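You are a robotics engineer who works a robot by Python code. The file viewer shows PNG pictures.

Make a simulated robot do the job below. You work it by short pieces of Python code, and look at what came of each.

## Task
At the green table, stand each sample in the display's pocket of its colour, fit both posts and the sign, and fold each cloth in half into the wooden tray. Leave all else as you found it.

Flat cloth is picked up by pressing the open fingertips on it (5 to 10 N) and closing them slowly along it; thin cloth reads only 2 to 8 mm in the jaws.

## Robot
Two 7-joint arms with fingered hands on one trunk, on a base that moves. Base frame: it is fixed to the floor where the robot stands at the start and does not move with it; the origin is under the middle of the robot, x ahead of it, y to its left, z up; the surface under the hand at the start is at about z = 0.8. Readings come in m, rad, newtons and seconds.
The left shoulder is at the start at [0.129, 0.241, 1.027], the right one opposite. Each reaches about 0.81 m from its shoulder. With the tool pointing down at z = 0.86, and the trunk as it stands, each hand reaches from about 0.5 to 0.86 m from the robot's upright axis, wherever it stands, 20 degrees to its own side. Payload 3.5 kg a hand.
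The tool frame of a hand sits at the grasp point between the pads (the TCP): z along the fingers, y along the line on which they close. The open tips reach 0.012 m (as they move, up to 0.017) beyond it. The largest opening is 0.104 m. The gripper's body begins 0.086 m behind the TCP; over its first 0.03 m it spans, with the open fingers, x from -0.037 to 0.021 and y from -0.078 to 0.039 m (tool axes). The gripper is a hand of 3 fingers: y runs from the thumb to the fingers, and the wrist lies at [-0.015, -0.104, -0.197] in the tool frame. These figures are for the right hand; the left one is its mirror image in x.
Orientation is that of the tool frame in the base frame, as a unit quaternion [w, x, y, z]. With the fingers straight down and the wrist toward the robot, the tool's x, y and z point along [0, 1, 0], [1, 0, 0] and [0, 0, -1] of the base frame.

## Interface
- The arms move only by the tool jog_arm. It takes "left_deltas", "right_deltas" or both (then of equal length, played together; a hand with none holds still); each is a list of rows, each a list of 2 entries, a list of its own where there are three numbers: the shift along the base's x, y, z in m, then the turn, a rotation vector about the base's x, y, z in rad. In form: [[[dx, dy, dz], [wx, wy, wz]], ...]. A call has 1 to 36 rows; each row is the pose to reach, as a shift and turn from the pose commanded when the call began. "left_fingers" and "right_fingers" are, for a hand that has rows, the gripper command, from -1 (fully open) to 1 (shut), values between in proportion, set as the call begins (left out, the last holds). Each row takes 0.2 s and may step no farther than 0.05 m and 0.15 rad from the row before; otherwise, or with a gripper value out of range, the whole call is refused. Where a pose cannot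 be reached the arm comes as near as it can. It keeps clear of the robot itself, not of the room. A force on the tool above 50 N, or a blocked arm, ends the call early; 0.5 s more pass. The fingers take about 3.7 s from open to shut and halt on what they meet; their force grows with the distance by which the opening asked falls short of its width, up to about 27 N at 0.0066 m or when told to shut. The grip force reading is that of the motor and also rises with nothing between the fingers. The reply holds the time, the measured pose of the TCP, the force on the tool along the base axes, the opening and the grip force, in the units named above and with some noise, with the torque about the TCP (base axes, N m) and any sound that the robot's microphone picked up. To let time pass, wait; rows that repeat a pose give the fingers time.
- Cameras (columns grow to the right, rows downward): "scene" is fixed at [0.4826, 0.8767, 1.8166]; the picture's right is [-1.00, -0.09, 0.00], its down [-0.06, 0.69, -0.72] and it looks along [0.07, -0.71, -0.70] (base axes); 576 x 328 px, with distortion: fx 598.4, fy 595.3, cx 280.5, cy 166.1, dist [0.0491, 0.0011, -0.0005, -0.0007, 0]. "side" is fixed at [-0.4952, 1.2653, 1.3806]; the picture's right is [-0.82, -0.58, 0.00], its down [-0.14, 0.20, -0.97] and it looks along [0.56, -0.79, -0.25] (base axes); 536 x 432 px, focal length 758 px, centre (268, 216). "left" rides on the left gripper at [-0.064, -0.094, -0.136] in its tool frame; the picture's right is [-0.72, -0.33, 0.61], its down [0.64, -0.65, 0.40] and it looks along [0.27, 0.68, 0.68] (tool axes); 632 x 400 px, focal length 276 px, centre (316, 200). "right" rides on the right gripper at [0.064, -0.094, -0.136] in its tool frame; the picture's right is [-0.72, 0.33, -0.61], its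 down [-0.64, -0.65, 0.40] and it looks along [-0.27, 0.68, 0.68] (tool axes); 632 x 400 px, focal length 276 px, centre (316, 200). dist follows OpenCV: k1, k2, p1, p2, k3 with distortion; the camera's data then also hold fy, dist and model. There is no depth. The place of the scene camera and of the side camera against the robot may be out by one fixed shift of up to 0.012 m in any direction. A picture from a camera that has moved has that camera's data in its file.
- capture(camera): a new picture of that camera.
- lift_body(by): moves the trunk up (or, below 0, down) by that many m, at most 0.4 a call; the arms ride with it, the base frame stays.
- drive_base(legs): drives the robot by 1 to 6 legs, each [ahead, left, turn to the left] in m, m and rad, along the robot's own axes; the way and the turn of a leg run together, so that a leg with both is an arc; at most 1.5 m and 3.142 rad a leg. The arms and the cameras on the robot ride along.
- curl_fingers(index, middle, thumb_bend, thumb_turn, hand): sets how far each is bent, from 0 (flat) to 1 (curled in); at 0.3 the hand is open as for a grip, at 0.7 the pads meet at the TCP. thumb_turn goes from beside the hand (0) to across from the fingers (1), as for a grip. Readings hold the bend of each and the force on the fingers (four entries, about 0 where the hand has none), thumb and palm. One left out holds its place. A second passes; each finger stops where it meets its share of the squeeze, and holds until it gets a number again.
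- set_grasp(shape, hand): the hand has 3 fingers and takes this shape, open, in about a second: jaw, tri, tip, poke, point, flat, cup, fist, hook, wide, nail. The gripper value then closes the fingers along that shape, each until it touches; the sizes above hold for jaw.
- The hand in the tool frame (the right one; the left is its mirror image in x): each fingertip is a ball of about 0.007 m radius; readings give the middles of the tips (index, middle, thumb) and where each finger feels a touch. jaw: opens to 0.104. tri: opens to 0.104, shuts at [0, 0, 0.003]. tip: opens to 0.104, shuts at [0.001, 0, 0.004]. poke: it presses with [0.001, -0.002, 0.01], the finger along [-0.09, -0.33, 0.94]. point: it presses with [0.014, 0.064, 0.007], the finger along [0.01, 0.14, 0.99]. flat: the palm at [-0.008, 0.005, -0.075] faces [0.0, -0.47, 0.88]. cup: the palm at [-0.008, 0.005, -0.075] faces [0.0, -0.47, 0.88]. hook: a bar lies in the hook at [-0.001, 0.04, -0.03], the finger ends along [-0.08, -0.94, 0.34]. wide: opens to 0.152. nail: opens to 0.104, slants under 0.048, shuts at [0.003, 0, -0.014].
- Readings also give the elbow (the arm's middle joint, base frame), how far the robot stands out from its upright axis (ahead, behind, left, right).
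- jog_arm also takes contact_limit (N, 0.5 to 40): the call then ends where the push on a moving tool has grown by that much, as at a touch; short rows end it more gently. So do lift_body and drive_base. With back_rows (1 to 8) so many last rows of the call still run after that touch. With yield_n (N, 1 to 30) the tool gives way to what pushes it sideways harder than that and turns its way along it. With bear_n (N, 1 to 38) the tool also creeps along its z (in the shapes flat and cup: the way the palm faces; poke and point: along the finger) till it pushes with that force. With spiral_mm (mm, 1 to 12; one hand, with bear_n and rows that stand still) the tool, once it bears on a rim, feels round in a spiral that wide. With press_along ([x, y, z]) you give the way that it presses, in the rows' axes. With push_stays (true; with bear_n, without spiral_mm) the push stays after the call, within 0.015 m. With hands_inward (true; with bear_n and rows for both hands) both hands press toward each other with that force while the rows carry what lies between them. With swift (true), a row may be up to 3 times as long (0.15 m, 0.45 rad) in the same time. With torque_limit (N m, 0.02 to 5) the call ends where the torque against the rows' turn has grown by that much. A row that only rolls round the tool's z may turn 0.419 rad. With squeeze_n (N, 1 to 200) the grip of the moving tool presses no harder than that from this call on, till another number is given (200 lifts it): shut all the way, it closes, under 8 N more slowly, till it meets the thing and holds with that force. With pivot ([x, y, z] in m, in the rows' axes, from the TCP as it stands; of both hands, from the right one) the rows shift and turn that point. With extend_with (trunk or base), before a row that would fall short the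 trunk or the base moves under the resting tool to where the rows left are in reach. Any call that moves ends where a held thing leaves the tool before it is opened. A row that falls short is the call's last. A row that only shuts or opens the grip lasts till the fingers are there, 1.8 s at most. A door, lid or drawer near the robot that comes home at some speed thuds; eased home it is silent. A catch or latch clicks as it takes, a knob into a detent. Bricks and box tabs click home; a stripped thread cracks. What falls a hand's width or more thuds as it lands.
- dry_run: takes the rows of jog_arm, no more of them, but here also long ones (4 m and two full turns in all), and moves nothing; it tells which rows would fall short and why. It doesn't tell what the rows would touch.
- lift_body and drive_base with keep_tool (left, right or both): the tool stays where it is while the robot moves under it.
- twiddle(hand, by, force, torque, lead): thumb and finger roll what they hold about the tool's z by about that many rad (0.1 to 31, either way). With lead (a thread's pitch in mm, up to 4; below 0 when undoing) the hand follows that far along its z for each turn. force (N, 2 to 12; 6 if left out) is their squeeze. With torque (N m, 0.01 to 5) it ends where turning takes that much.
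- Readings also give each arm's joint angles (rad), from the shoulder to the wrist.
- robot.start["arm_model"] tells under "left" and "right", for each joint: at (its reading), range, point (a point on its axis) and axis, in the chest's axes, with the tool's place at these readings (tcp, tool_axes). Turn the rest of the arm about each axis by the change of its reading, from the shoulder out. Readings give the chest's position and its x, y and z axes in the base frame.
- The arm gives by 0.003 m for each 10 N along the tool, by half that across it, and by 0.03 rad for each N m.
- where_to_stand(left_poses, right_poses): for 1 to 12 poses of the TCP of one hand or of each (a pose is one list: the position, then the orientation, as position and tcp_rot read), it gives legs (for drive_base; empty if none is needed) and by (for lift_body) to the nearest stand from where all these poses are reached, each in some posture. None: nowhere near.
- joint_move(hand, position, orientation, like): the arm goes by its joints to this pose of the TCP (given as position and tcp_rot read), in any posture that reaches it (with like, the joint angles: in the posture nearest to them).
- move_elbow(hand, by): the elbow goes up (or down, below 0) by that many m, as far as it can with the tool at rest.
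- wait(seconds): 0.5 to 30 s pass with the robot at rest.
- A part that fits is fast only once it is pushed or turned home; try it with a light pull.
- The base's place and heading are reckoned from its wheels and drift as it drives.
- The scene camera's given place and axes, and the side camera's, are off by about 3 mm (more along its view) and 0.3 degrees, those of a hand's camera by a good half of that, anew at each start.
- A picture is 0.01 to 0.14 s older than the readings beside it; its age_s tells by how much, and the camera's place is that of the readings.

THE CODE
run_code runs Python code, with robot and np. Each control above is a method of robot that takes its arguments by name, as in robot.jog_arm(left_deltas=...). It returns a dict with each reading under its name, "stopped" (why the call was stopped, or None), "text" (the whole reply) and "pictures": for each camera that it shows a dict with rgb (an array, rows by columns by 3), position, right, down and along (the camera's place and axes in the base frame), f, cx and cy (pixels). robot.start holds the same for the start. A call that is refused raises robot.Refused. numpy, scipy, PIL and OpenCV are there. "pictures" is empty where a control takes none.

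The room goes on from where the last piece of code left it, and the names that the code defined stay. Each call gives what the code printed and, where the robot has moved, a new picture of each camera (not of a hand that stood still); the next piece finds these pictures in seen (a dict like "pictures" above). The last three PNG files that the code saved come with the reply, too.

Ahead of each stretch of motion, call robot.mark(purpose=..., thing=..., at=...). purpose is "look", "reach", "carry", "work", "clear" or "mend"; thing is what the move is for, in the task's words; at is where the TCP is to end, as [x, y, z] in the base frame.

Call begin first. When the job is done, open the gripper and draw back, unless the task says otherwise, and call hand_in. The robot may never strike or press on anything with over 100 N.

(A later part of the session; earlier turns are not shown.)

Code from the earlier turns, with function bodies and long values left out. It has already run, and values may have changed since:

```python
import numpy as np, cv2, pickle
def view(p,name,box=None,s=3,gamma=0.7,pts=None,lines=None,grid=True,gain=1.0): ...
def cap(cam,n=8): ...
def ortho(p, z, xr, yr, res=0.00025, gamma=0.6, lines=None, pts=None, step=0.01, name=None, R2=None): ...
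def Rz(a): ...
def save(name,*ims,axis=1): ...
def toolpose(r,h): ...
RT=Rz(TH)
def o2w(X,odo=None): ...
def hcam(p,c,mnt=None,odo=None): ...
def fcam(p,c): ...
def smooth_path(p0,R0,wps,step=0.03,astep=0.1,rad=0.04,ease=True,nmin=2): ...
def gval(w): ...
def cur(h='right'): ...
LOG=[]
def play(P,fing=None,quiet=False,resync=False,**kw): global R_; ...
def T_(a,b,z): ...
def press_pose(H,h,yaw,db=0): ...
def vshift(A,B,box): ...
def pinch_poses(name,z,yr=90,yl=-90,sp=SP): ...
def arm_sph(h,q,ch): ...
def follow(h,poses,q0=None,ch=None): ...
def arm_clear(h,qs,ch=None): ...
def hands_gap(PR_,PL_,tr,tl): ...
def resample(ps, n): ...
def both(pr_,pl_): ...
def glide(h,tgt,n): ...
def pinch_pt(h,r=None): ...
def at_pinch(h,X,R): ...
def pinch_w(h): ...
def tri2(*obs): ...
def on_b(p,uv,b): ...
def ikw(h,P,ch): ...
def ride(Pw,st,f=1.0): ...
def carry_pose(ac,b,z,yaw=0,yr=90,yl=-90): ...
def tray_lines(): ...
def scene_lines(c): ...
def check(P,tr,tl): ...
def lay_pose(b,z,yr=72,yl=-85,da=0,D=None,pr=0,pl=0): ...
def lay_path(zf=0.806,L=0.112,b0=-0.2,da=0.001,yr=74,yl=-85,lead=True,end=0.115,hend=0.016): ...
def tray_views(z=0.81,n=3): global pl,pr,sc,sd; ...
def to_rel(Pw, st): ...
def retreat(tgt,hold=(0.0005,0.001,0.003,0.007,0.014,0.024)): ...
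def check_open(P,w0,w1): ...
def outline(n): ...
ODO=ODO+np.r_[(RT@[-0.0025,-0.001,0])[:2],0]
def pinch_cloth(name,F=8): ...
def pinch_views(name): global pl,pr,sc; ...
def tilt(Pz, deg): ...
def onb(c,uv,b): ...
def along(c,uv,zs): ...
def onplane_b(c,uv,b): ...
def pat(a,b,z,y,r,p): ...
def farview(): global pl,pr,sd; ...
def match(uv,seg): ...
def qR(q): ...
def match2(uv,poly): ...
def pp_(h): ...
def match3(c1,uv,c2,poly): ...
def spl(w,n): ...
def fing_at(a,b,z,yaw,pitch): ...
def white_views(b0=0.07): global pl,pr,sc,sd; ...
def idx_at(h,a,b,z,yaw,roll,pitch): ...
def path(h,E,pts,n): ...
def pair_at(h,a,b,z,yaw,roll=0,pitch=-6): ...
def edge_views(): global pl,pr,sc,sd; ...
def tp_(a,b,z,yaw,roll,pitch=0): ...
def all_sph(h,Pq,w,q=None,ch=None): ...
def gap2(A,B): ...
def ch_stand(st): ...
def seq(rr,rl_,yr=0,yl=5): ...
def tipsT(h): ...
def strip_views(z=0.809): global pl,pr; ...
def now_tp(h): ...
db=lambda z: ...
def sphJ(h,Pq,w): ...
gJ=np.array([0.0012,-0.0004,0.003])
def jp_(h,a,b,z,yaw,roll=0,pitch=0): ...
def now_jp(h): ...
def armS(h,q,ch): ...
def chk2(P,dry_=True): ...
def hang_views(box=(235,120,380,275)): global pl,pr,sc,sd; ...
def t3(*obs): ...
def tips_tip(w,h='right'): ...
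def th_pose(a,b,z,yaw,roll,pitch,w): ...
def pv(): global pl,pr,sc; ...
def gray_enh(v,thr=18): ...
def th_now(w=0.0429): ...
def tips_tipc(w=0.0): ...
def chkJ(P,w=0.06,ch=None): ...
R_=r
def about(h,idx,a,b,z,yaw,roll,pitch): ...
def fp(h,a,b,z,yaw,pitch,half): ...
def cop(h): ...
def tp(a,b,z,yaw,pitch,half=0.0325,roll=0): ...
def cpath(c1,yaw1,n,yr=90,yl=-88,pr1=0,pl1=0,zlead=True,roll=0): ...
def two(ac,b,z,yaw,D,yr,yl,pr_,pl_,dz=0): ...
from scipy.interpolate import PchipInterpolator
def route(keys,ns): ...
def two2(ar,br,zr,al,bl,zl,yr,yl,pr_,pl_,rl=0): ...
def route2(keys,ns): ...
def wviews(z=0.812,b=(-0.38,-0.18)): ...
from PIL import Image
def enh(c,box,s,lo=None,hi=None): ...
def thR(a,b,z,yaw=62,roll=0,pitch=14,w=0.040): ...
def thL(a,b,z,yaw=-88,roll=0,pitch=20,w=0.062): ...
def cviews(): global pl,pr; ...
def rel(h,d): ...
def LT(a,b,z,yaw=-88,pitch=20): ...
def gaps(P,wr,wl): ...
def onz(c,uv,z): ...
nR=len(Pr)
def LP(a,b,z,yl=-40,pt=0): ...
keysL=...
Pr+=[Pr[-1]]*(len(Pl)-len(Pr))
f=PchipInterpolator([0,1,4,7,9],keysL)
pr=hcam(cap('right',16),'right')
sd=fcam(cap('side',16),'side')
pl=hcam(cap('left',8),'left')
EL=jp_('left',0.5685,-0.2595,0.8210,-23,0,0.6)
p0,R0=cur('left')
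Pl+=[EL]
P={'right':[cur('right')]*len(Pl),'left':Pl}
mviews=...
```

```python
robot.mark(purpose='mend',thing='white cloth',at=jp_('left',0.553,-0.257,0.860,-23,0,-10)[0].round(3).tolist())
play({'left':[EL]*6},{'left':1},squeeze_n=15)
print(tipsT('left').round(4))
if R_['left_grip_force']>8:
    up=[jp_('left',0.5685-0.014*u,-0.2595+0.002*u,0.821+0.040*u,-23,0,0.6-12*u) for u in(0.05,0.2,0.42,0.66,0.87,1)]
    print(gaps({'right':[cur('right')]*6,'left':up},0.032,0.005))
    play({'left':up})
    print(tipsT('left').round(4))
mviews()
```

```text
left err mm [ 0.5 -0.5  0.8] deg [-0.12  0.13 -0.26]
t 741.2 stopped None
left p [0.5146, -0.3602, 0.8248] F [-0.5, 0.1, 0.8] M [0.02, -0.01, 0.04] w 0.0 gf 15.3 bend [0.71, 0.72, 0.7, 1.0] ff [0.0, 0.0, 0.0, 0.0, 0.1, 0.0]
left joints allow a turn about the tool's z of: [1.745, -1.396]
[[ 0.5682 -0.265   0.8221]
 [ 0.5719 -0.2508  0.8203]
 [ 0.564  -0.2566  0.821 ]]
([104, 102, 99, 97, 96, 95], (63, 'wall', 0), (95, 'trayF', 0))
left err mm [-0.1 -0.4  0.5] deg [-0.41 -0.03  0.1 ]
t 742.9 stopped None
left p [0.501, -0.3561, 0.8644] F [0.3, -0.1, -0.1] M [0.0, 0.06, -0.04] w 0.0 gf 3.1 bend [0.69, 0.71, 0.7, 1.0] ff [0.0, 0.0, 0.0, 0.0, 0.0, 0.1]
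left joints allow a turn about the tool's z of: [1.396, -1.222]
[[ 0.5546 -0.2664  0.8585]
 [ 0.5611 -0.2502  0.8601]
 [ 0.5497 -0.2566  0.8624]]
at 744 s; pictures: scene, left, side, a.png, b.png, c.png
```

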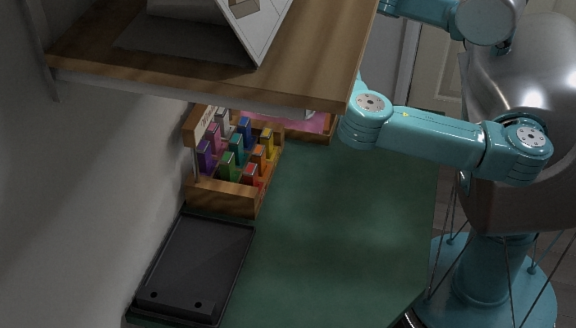

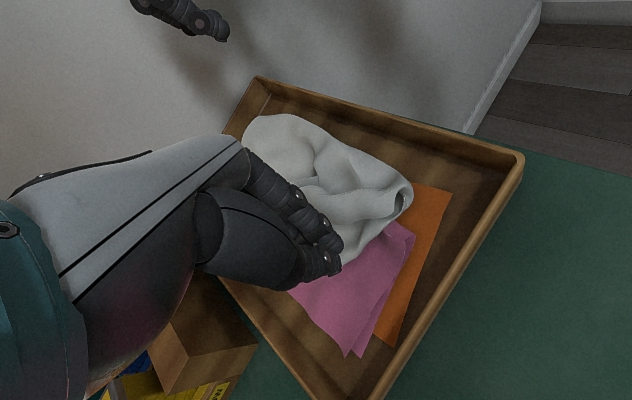

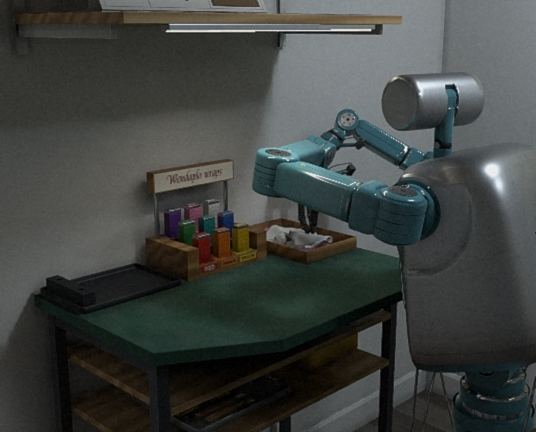

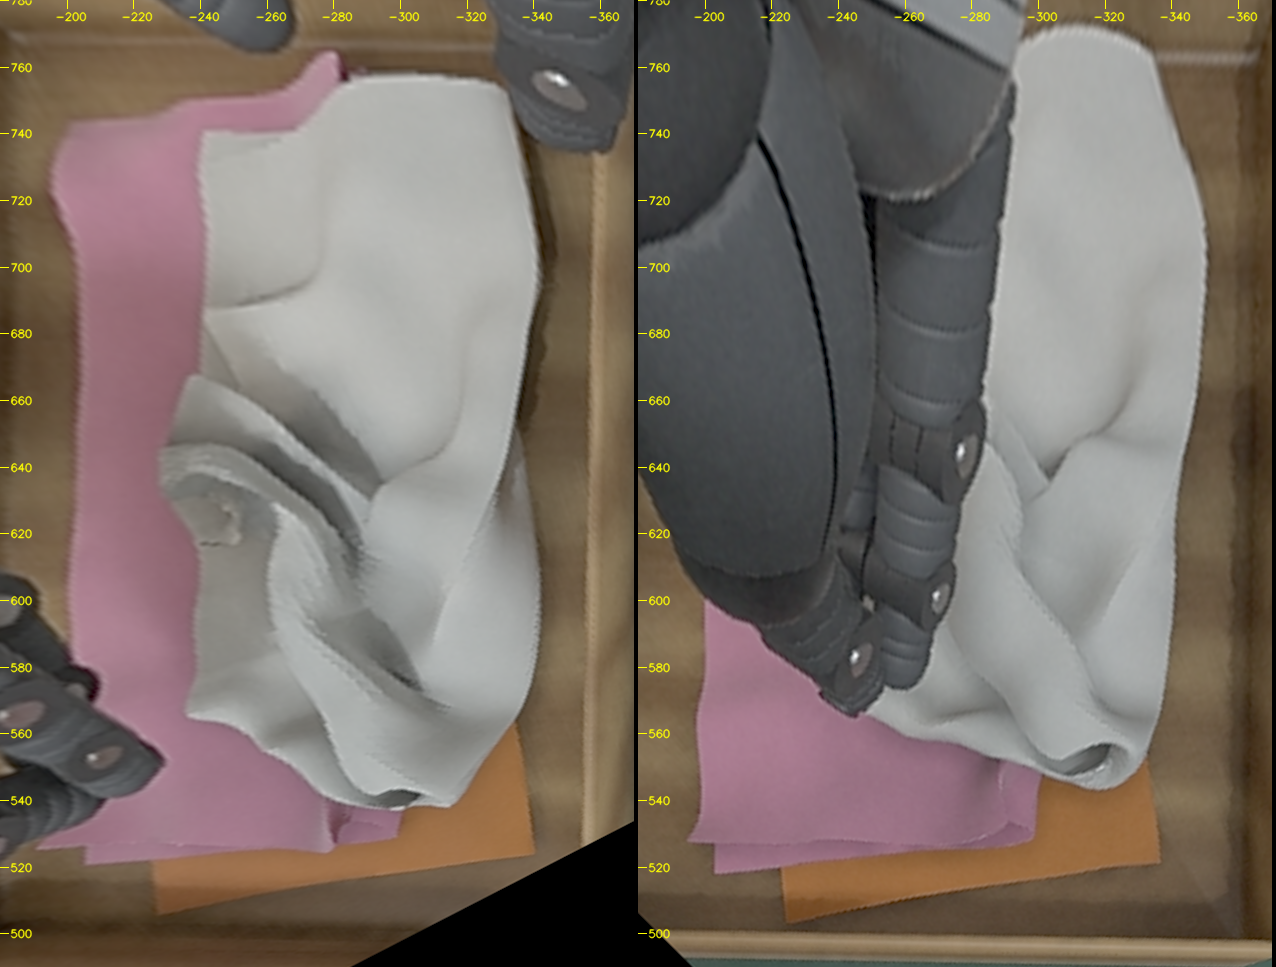

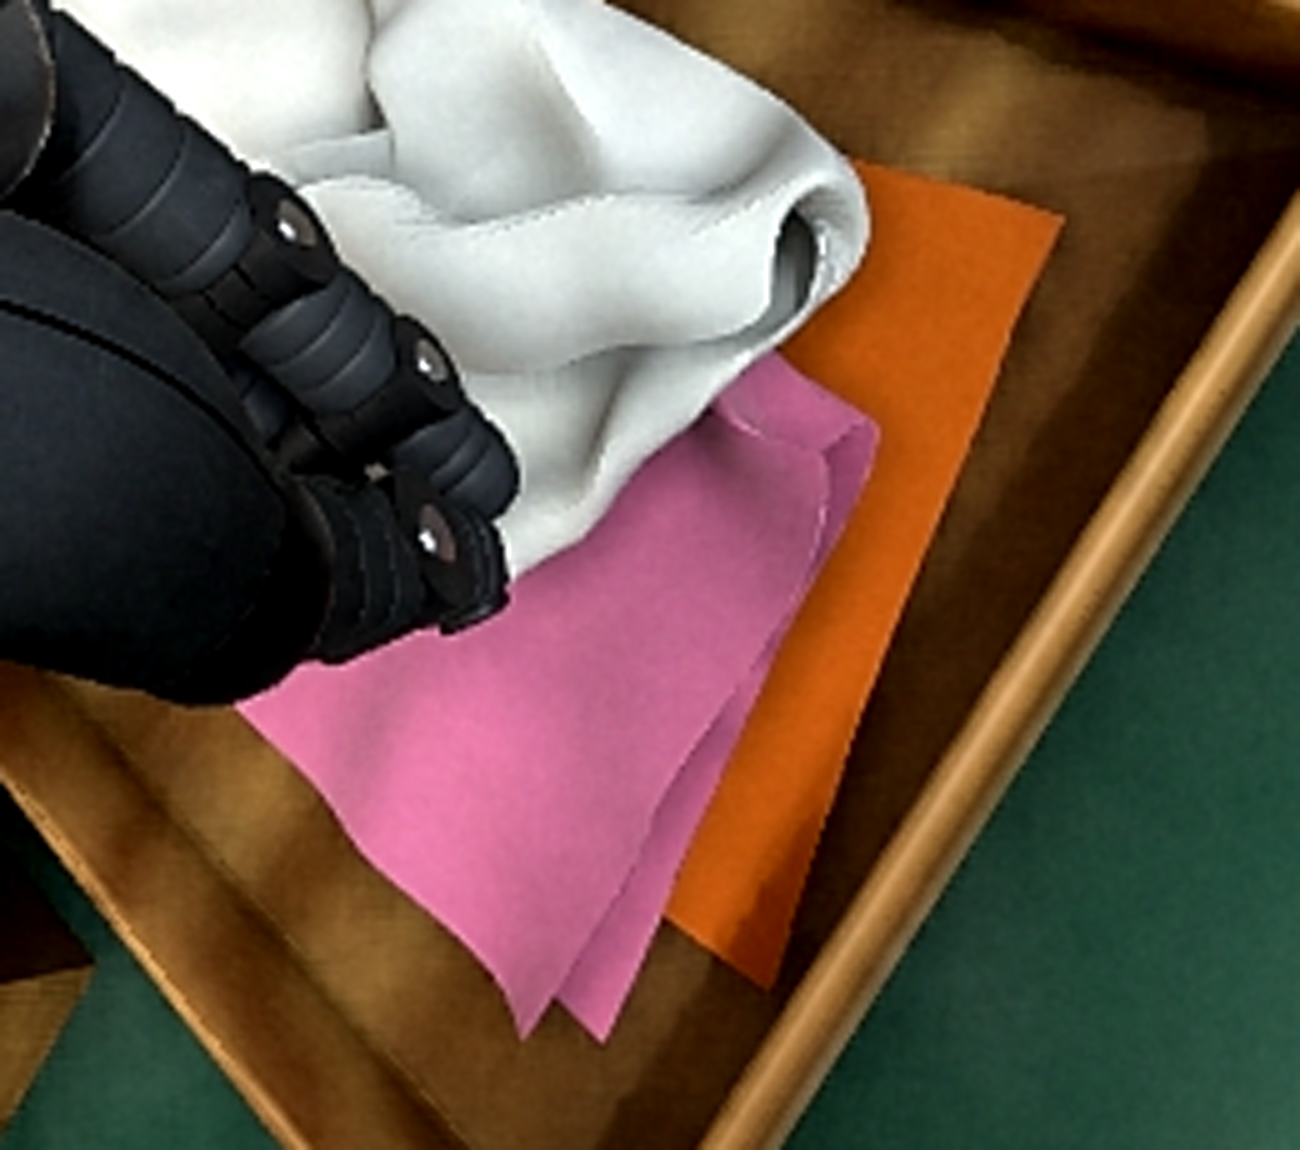

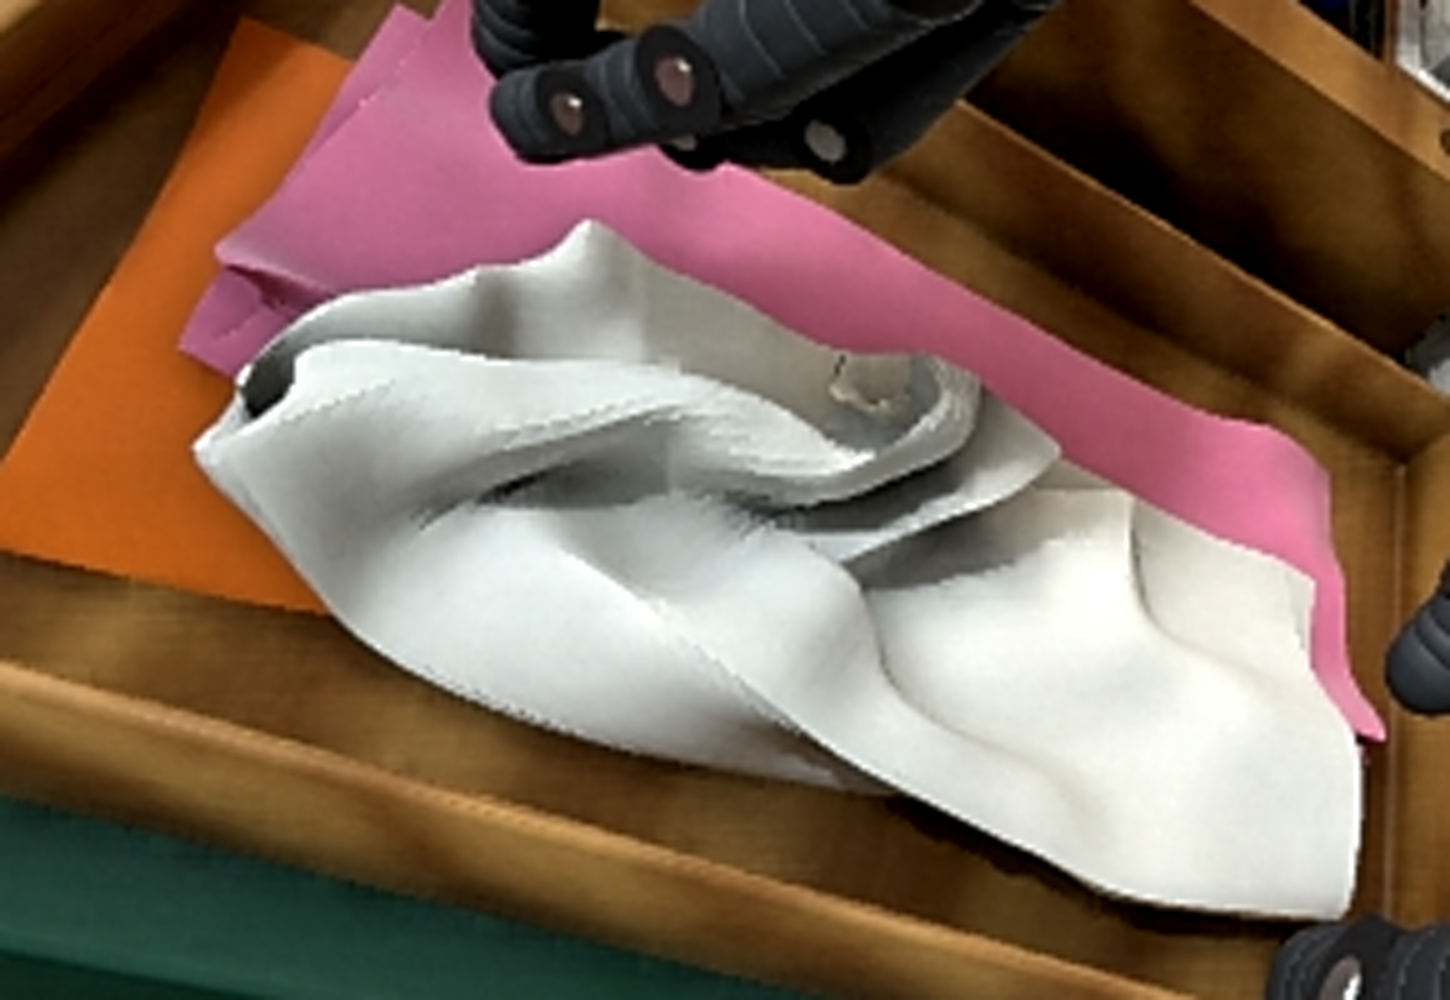

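```python
import inspect
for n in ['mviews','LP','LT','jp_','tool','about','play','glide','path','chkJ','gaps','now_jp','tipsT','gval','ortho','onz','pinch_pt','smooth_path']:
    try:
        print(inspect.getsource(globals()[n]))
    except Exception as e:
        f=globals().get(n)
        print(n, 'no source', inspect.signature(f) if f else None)
mviews()
```

```text
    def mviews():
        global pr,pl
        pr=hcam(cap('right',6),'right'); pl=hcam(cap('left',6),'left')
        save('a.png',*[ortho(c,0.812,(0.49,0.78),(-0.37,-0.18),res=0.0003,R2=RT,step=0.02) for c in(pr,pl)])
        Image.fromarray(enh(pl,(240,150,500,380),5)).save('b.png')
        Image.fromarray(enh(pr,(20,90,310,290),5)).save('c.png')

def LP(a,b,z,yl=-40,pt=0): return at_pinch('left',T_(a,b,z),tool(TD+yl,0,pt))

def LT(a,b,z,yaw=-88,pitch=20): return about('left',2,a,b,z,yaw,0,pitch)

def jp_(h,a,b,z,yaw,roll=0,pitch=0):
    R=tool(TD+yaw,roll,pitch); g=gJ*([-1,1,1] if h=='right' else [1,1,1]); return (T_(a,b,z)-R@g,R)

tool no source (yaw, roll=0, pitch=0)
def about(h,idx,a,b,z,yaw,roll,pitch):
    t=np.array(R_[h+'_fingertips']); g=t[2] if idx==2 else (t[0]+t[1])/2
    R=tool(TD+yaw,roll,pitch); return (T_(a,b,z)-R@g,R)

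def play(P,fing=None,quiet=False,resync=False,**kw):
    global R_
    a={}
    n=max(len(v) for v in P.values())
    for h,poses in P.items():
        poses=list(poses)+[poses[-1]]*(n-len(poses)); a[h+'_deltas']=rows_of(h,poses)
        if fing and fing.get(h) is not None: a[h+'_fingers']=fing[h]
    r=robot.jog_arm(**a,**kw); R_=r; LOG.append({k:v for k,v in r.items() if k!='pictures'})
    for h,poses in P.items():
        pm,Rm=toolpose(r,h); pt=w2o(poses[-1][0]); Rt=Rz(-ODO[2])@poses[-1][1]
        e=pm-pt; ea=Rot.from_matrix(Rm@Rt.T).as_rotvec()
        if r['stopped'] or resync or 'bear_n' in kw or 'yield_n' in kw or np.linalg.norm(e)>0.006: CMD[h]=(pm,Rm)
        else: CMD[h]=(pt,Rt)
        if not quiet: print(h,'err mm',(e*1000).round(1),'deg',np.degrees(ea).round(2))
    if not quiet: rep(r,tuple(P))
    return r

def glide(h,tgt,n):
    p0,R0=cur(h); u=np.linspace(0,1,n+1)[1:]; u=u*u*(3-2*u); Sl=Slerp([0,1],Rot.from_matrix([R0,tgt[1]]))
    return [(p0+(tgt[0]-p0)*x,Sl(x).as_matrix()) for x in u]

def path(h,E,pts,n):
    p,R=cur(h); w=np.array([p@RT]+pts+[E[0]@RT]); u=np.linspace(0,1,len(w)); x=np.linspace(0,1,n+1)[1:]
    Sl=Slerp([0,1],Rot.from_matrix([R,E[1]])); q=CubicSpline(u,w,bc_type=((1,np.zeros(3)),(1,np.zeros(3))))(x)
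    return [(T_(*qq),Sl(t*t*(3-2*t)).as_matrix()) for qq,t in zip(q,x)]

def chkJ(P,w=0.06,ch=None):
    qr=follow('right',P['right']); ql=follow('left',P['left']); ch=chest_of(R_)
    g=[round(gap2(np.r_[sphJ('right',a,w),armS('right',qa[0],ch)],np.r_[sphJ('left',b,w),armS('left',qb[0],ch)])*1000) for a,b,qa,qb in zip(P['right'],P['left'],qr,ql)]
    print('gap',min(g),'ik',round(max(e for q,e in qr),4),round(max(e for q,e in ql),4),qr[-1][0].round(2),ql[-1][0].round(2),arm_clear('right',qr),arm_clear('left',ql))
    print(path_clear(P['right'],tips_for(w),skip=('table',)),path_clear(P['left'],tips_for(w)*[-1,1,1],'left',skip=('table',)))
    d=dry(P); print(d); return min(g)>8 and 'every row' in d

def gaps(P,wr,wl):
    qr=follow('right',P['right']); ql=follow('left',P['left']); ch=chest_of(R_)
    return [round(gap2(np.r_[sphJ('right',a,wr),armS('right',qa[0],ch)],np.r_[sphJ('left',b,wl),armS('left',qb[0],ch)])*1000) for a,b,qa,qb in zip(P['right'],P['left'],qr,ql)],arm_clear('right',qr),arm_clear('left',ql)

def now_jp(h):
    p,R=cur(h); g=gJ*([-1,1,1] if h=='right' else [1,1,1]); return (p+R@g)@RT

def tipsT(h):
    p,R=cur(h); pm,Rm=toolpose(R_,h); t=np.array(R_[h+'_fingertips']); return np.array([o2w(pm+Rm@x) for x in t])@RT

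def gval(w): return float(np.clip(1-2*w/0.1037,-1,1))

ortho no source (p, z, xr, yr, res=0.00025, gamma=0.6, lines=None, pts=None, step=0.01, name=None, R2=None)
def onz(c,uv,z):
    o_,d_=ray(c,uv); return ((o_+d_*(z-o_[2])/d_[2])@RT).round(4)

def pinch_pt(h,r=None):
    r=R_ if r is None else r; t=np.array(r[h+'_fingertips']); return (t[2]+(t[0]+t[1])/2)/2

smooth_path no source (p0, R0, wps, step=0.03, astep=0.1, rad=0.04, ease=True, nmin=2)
at 744 s; pictures: a.png, b.png, c.png
```

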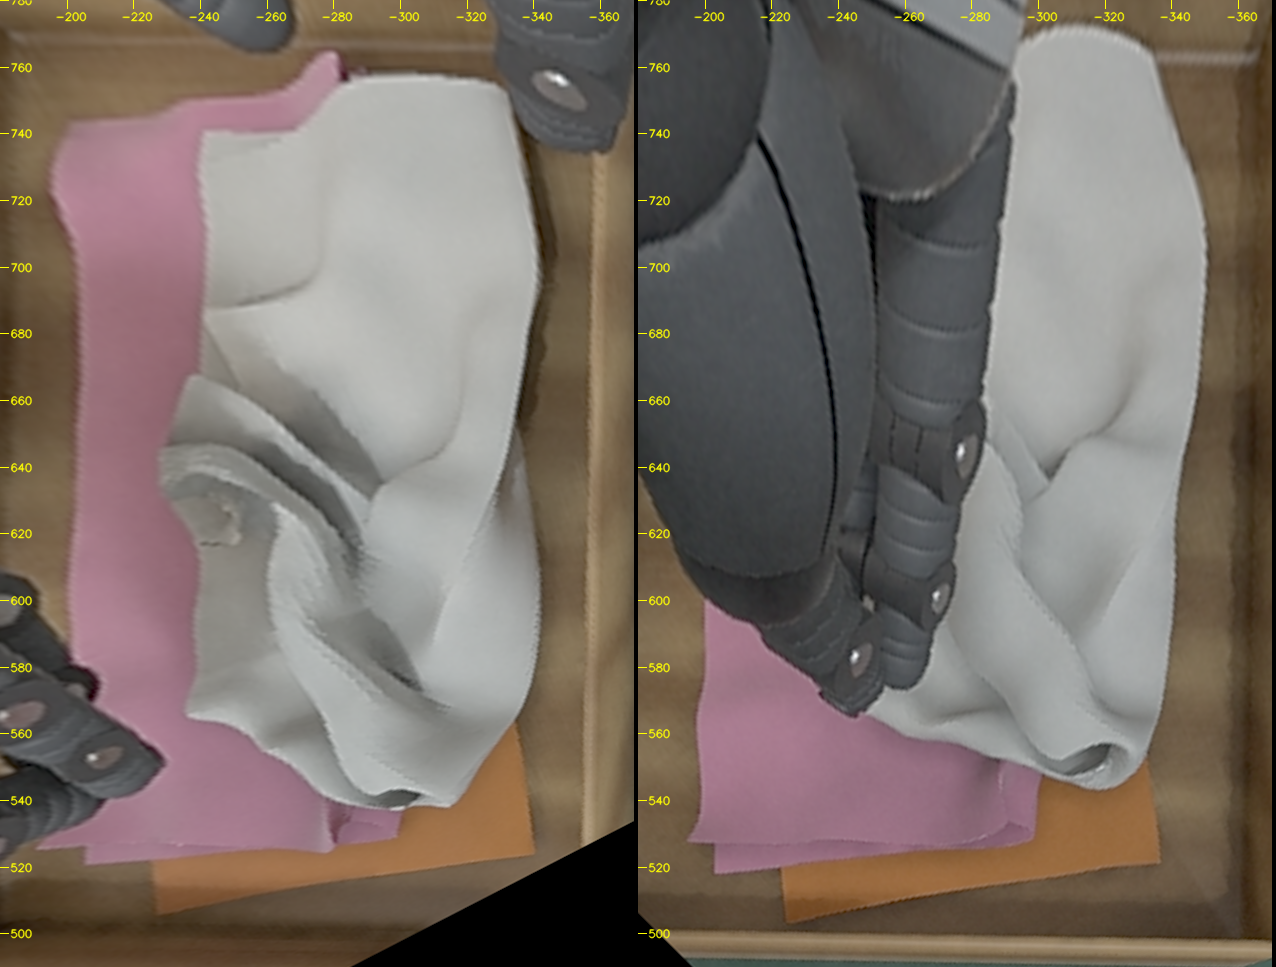

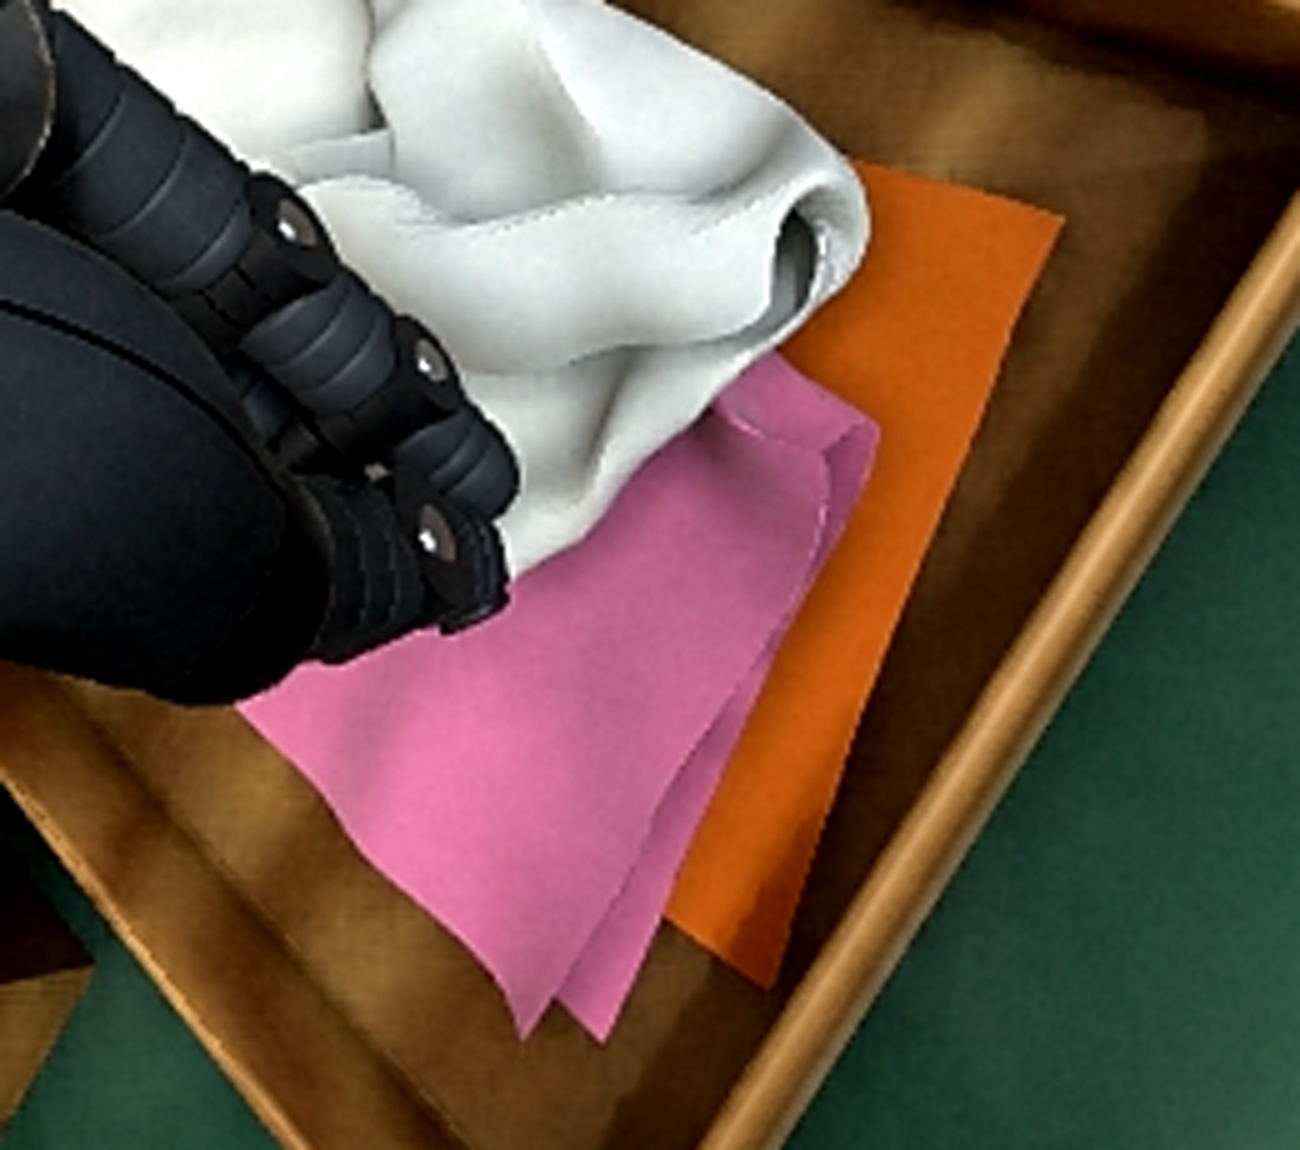

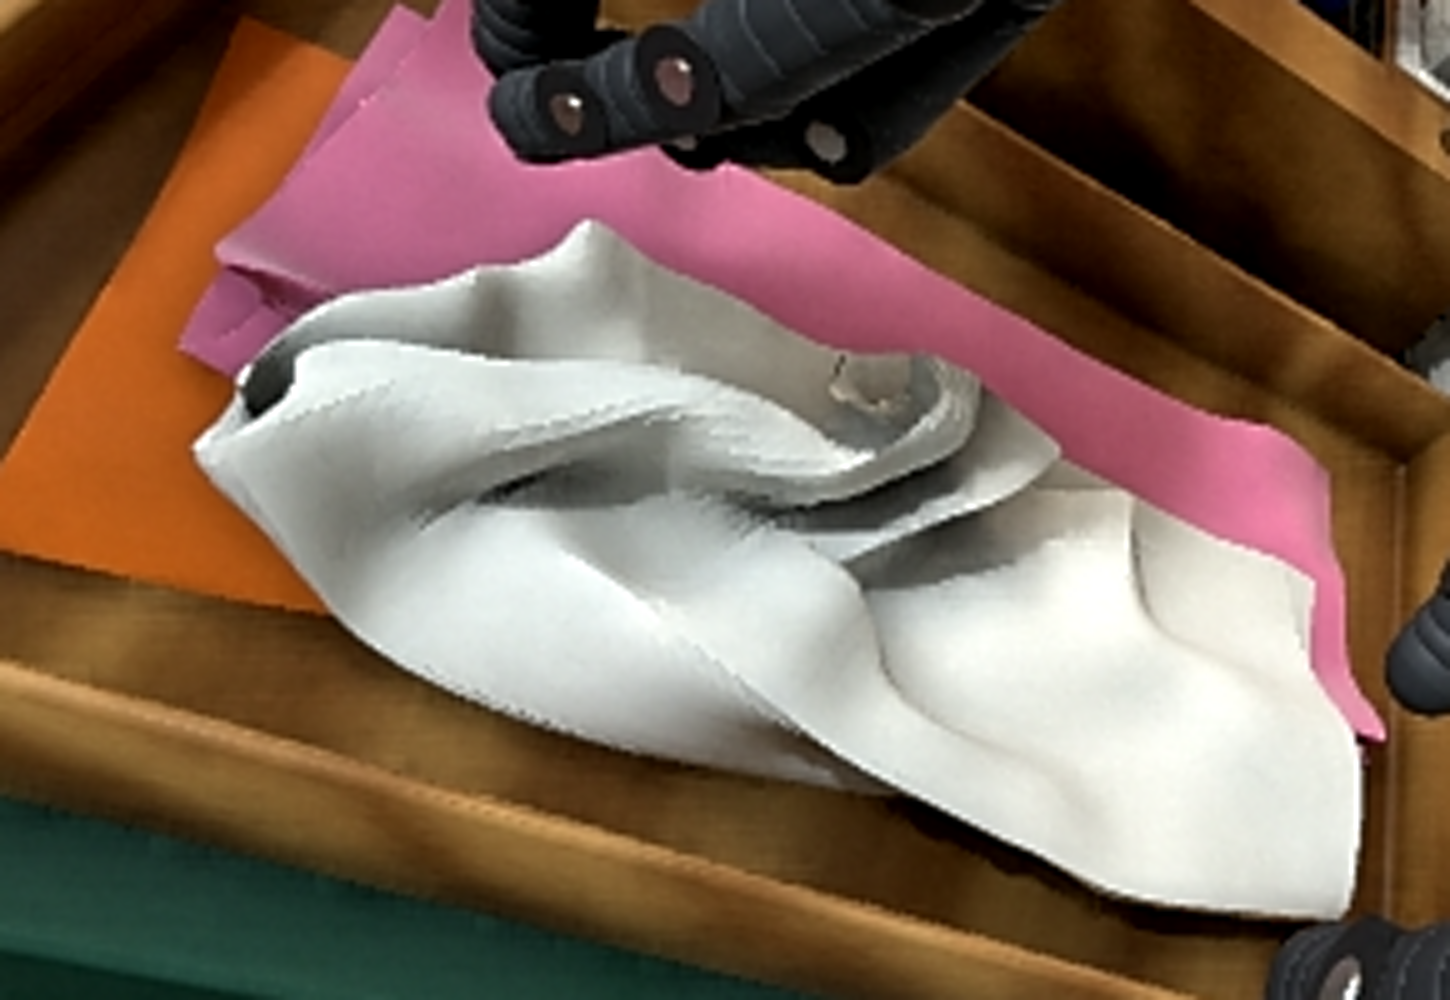

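```python
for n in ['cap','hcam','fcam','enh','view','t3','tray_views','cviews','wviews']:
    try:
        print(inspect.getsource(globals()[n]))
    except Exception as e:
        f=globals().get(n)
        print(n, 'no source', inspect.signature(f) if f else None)
sc=cap('scene',6); sd=cap('side',6)
Image.fromarray(np.asarray(sc['rgb'])).resize((1440,820),Image.LANCZOS).save('a.png')
Image.fromarray(np.asarray(pl['rgb'])).resize((1264,800),Image.LANCZOS).save('b.png')
Image.fromarray(np.asarray(pr['rgb'])).resize((1264,800),Image.LANCZOS).save('c.png')
print(tipsT('left').round(4), tipsT('right').round(4))
print(np.array(pl['position'])@RT, np.array(pr['position'])@RT)
```

```text
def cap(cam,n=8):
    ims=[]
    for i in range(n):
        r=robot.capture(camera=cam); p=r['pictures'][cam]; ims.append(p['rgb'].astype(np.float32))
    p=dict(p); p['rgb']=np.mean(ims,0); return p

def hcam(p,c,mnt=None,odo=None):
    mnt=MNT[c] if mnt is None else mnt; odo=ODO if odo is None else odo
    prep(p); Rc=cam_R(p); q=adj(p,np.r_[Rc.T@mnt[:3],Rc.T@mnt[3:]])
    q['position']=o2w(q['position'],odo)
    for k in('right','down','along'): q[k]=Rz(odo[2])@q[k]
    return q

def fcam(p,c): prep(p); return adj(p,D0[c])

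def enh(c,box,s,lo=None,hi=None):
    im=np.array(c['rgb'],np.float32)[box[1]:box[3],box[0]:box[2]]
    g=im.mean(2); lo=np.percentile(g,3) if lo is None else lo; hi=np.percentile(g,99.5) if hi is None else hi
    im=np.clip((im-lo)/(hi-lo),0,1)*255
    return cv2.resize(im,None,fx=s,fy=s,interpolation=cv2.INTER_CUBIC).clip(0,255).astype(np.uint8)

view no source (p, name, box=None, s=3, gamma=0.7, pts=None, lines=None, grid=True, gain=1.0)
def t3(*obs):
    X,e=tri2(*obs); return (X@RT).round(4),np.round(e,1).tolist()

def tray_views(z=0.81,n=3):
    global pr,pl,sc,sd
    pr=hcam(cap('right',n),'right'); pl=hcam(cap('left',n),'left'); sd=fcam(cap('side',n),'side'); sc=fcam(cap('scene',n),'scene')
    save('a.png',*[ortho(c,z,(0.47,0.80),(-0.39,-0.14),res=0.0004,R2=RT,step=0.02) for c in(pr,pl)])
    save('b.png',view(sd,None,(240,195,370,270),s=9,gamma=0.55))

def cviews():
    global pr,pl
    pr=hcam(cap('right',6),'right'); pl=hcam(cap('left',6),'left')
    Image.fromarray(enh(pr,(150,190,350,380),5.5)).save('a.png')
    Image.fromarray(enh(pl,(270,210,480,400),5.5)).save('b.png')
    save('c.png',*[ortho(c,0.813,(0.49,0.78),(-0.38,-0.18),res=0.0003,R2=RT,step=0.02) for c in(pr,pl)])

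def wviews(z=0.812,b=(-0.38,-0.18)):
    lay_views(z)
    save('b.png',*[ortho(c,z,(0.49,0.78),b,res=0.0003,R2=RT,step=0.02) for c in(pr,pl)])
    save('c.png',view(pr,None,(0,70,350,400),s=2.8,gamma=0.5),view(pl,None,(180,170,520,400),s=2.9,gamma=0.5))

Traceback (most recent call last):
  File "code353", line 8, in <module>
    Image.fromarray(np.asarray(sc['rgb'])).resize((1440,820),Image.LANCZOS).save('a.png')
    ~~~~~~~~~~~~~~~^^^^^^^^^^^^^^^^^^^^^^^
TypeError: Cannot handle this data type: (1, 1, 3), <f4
at 744 s; pictures: none, as the robot has not moved
```

```python
u8=lambda x: np.clip(x,0,255).astype(np.uint8)
Image.fromarray(u8(sc['rgb'])).resize((1440,820),Image.LANCZOS).save('a.png')
Image.fromarray(u8(pl['rgb'])).resize((1264,800),Image.LANCZOS).save('b.png')
Image.fromarray(u8(pr['rgb'])).resize((1264,800),Image.LANCZOS).save('c.png')
print(tipsT('left').round(4), tipsT('right').round(4))
print(np.array(pl['position'])@RT, np.array(pr['position'])@RT)
```

```text
[[ 0.5546 -0.2664  0.8585]
 [ 0.5611 -0.2502  0.8601]
 [ 0.5497 -0.2566  0.8624]] [[ 0.6844 -0.357   0.929 ]
 [ 0.7002 -0.3633  0.9278]
 [ 0.6746 -0.4039  0.9226]]
[ 0.4693 -0.2911  1.0163] [ 0.5837 -0.4652  1.0506]
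at 744 s; pictures: a.png, b.png, c.png
```

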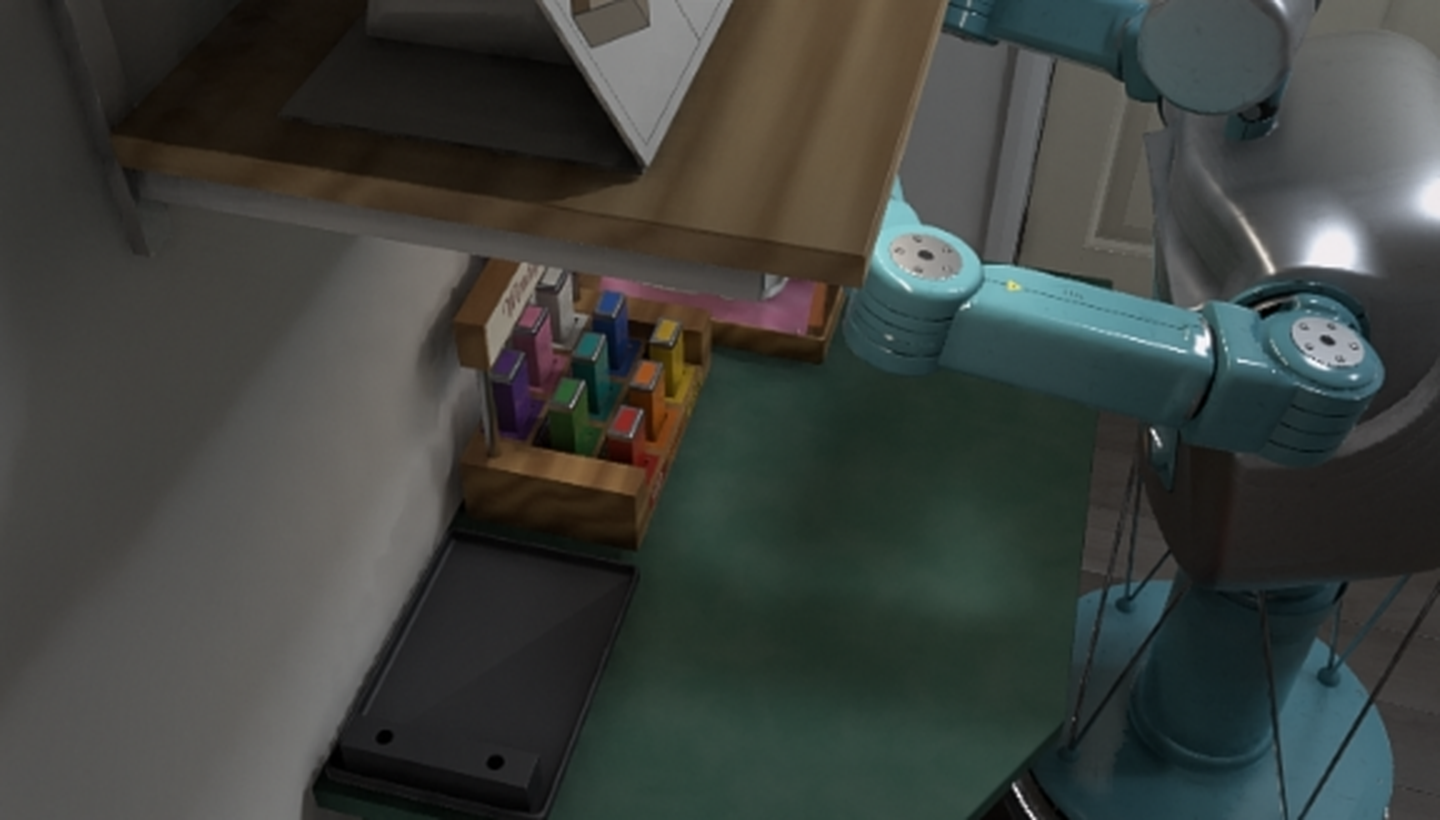

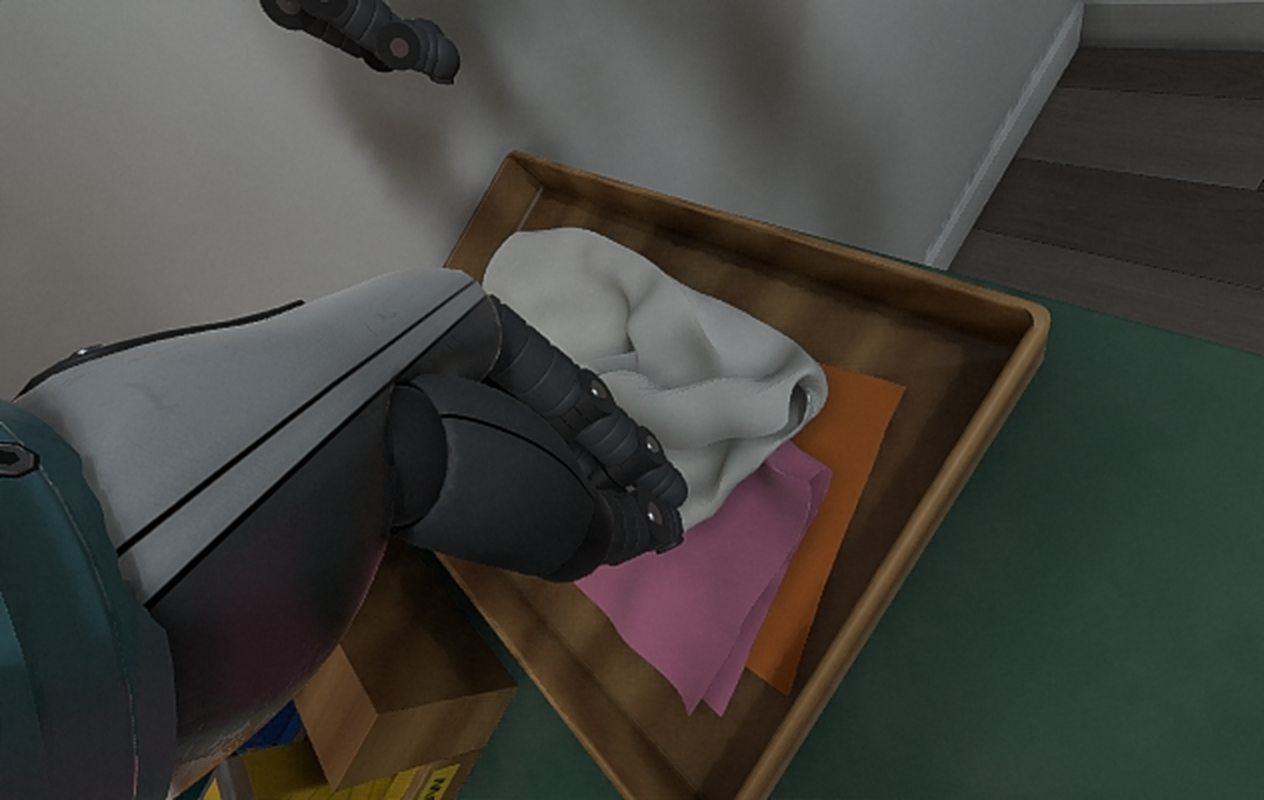

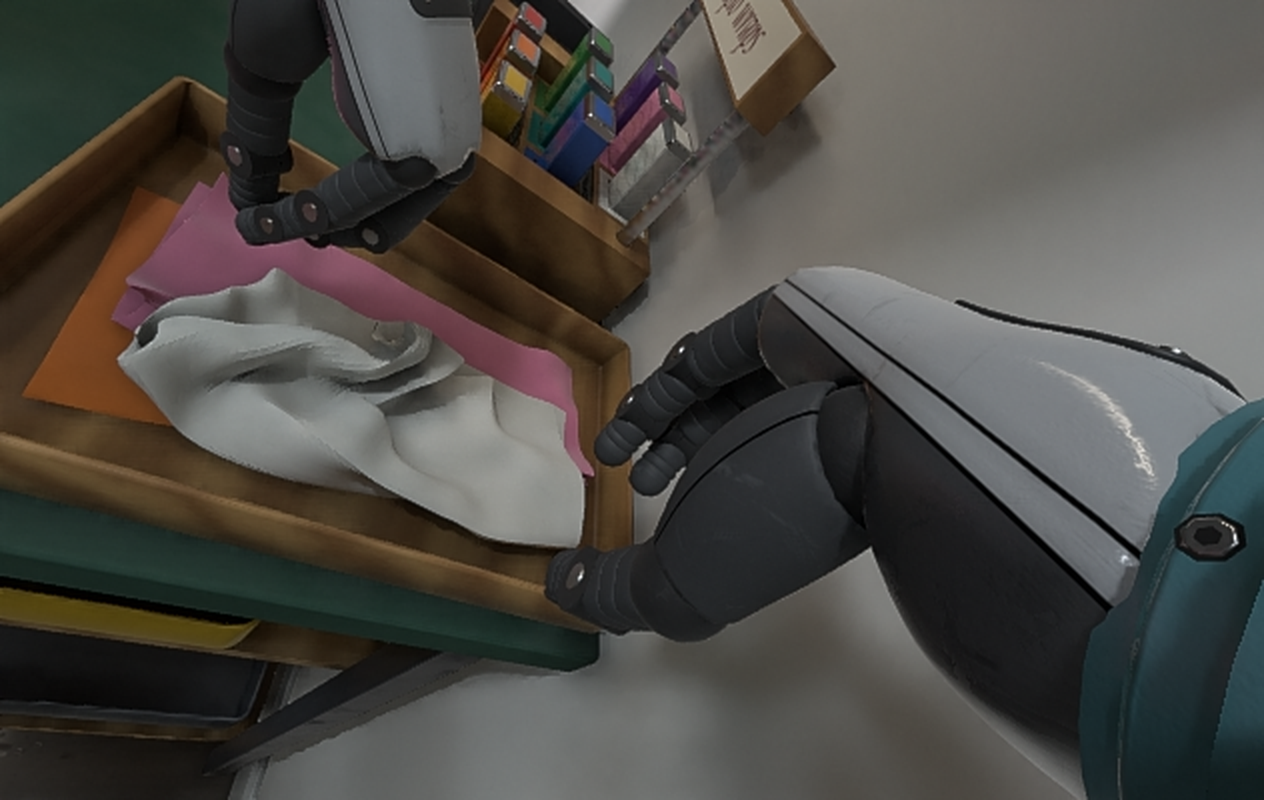

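```python
def tips_of(r,h):
    pm,Rm=toolpose(r,h); t=np.array(r[h+'_fingertips']); return np.array([o2w(pm+Rm@x) for x in t])@RT
def ypr(r,h):
    pm,Rm=toolpose(r,h); Rw=Rz(ODO[2])@Rm; y=Rw[:,1]@RT; x=Rw[:,0]@RT
    return round(np.degrees(np.arctan2(y[1],y[0])),1), round(np.degrees(np.arcsin(y[2])),1), round(np.degrees(np.arcsin(x[2])),1)
for r in LOG[-12:]:
    print(round(r['time'],1) if 'time' in r else None, tips_of(r,'left').round(4).tolist(), ypr(r,'left'), r.get('left_opening'), r.get('left_grip_force'), r['stopped'])
print([k for k in R_.keys()])
print(gJ)
import linecache
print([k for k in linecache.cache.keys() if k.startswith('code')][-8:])
```

```text
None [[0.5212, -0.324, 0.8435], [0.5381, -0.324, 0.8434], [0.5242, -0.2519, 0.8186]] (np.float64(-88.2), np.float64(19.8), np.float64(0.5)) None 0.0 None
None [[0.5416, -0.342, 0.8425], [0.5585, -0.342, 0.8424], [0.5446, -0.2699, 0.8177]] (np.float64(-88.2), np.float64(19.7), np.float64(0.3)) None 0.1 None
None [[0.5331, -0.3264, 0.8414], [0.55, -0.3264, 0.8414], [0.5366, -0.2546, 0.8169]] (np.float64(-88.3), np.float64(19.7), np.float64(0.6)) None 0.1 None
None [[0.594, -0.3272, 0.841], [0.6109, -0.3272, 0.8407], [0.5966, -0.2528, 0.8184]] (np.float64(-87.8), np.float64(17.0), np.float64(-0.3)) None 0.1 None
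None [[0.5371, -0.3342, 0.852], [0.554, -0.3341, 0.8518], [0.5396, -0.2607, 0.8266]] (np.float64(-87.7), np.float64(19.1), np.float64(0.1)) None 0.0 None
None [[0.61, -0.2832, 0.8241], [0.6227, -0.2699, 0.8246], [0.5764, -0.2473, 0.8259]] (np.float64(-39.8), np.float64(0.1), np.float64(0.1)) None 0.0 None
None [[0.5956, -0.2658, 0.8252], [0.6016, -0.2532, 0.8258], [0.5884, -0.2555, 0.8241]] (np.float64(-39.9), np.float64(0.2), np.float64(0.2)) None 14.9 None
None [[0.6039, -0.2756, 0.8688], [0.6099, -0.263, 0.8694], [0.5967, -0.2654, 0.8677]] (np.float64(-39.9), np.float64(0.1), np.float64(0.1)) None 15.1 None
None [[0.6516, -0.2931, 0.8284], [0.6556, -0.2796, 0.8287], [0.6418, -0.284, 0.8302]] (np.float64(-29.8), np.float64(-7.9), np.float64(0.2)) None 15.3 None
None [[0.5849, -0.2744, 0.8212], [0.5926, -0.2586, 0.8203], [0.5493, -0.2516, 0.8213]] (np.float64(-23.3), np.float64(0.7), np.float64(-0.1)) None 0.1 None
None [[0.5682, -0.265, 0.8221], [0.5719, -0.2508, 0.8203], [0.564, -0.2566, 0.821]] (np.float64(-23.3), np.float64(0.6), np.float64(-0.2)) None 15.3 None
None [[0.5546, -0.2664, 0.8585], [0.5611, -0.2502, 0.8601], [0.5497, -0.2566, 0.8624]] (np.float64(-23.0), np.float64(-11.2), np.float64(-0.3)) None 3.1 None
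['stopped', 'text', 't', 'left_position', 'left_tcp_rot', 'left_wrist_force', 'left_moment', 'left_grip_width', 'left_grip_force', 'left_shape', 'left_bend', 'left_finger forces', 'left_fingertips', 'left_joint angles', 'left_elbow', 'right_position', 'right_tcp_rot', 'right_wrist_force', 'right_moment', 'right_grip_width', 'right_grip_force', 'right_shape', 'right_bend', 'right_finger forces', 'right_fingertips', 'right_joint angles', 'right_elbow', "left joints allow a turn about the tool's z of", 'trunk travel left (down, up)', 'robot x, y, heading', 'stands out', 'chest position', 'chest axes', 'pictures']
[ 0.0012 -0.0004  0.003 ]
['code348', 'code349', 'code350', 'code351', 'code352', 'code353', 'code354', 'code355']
at 744 s; pictures: none, as the robot has not moved
```

```python
EL=jp_('left',0.572,-0.2565,0.8176,-4,0,0.6)
Pl=path('left',EL,[[0.565,-0.2555,0.846],[0.571,-0.2562,0.826]],9)+[EL]
P={'right':[cur('right')]*len(Pl),'left':Pl}
print([ (p[0]@RT).round(3).tolist() for p in Pl])
print(robot.start['arm_model']['left'] if False else '')
if chkJ(P,0.042):
    robot.mark(purpose='mend',thing='white cloth',at=EL[0].round(3).tolist())
    play({'left':Pl},{'left':gval(0.040)})
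    print(tipsT('left').round(4), R_['left_finger forces'])
    mviews()
```

```text
[[0.557, -0.258, 0.861], [0.561, -0.257, 0.854], [0.565, -0.256, 0.846], [0.568, -0.255, 0.838], [0.57, -0.255, 0.831], [0.571, -0.256, 0.826], [0.572, -0.257, 0.823], [0.572, -0.258, 0.821], [0.572, -0.258, 0.821], [0.572, -0.258, 0.821]]

gap 93 ik 0.0 0.0 [ 1.6   0.75 -0.78  1.33  1.66 -1.43 -0.58] [ 2.    0.01 -1.74  1.6   1.02 -1.31  1.5 ] (63, 'wall', 0) (88, 'trayF', 8)
((60.1, 'wall', 'middle0'), 0) ((28.5, 'trayF', 'thumb1'), 8)
every row is in reach
left err mm [ 0.4  0.3 -0.1] deg [ 0.09  0.1  -0.05]
t 746.3 stopped None
left p [0.5189, -0.3571, 0.8205] F [-0.6, -0.4, 0.7] M [0.07, -0.01, 0.06] w 0.0408 gf 0.0 bend [0.54, 0.55, 0.54, 1.0] ff [0.0, 0.0, 0.0, 0.0, 0.0, 0.0]
left joints allow a turn about the tool's z of: [2.094, -1.047]
[[ 0.599  -0.2651  0.8169]
 [ 0.6008 -0.2494  0.8167]
 [ 0.5434 -0.2557  0.8178]] [0.0, 0.0, 0.0, 0.0, 0.0, 0.0]
at 746 s; pictures: scene, left, side, a.png, b.png, c.png
```

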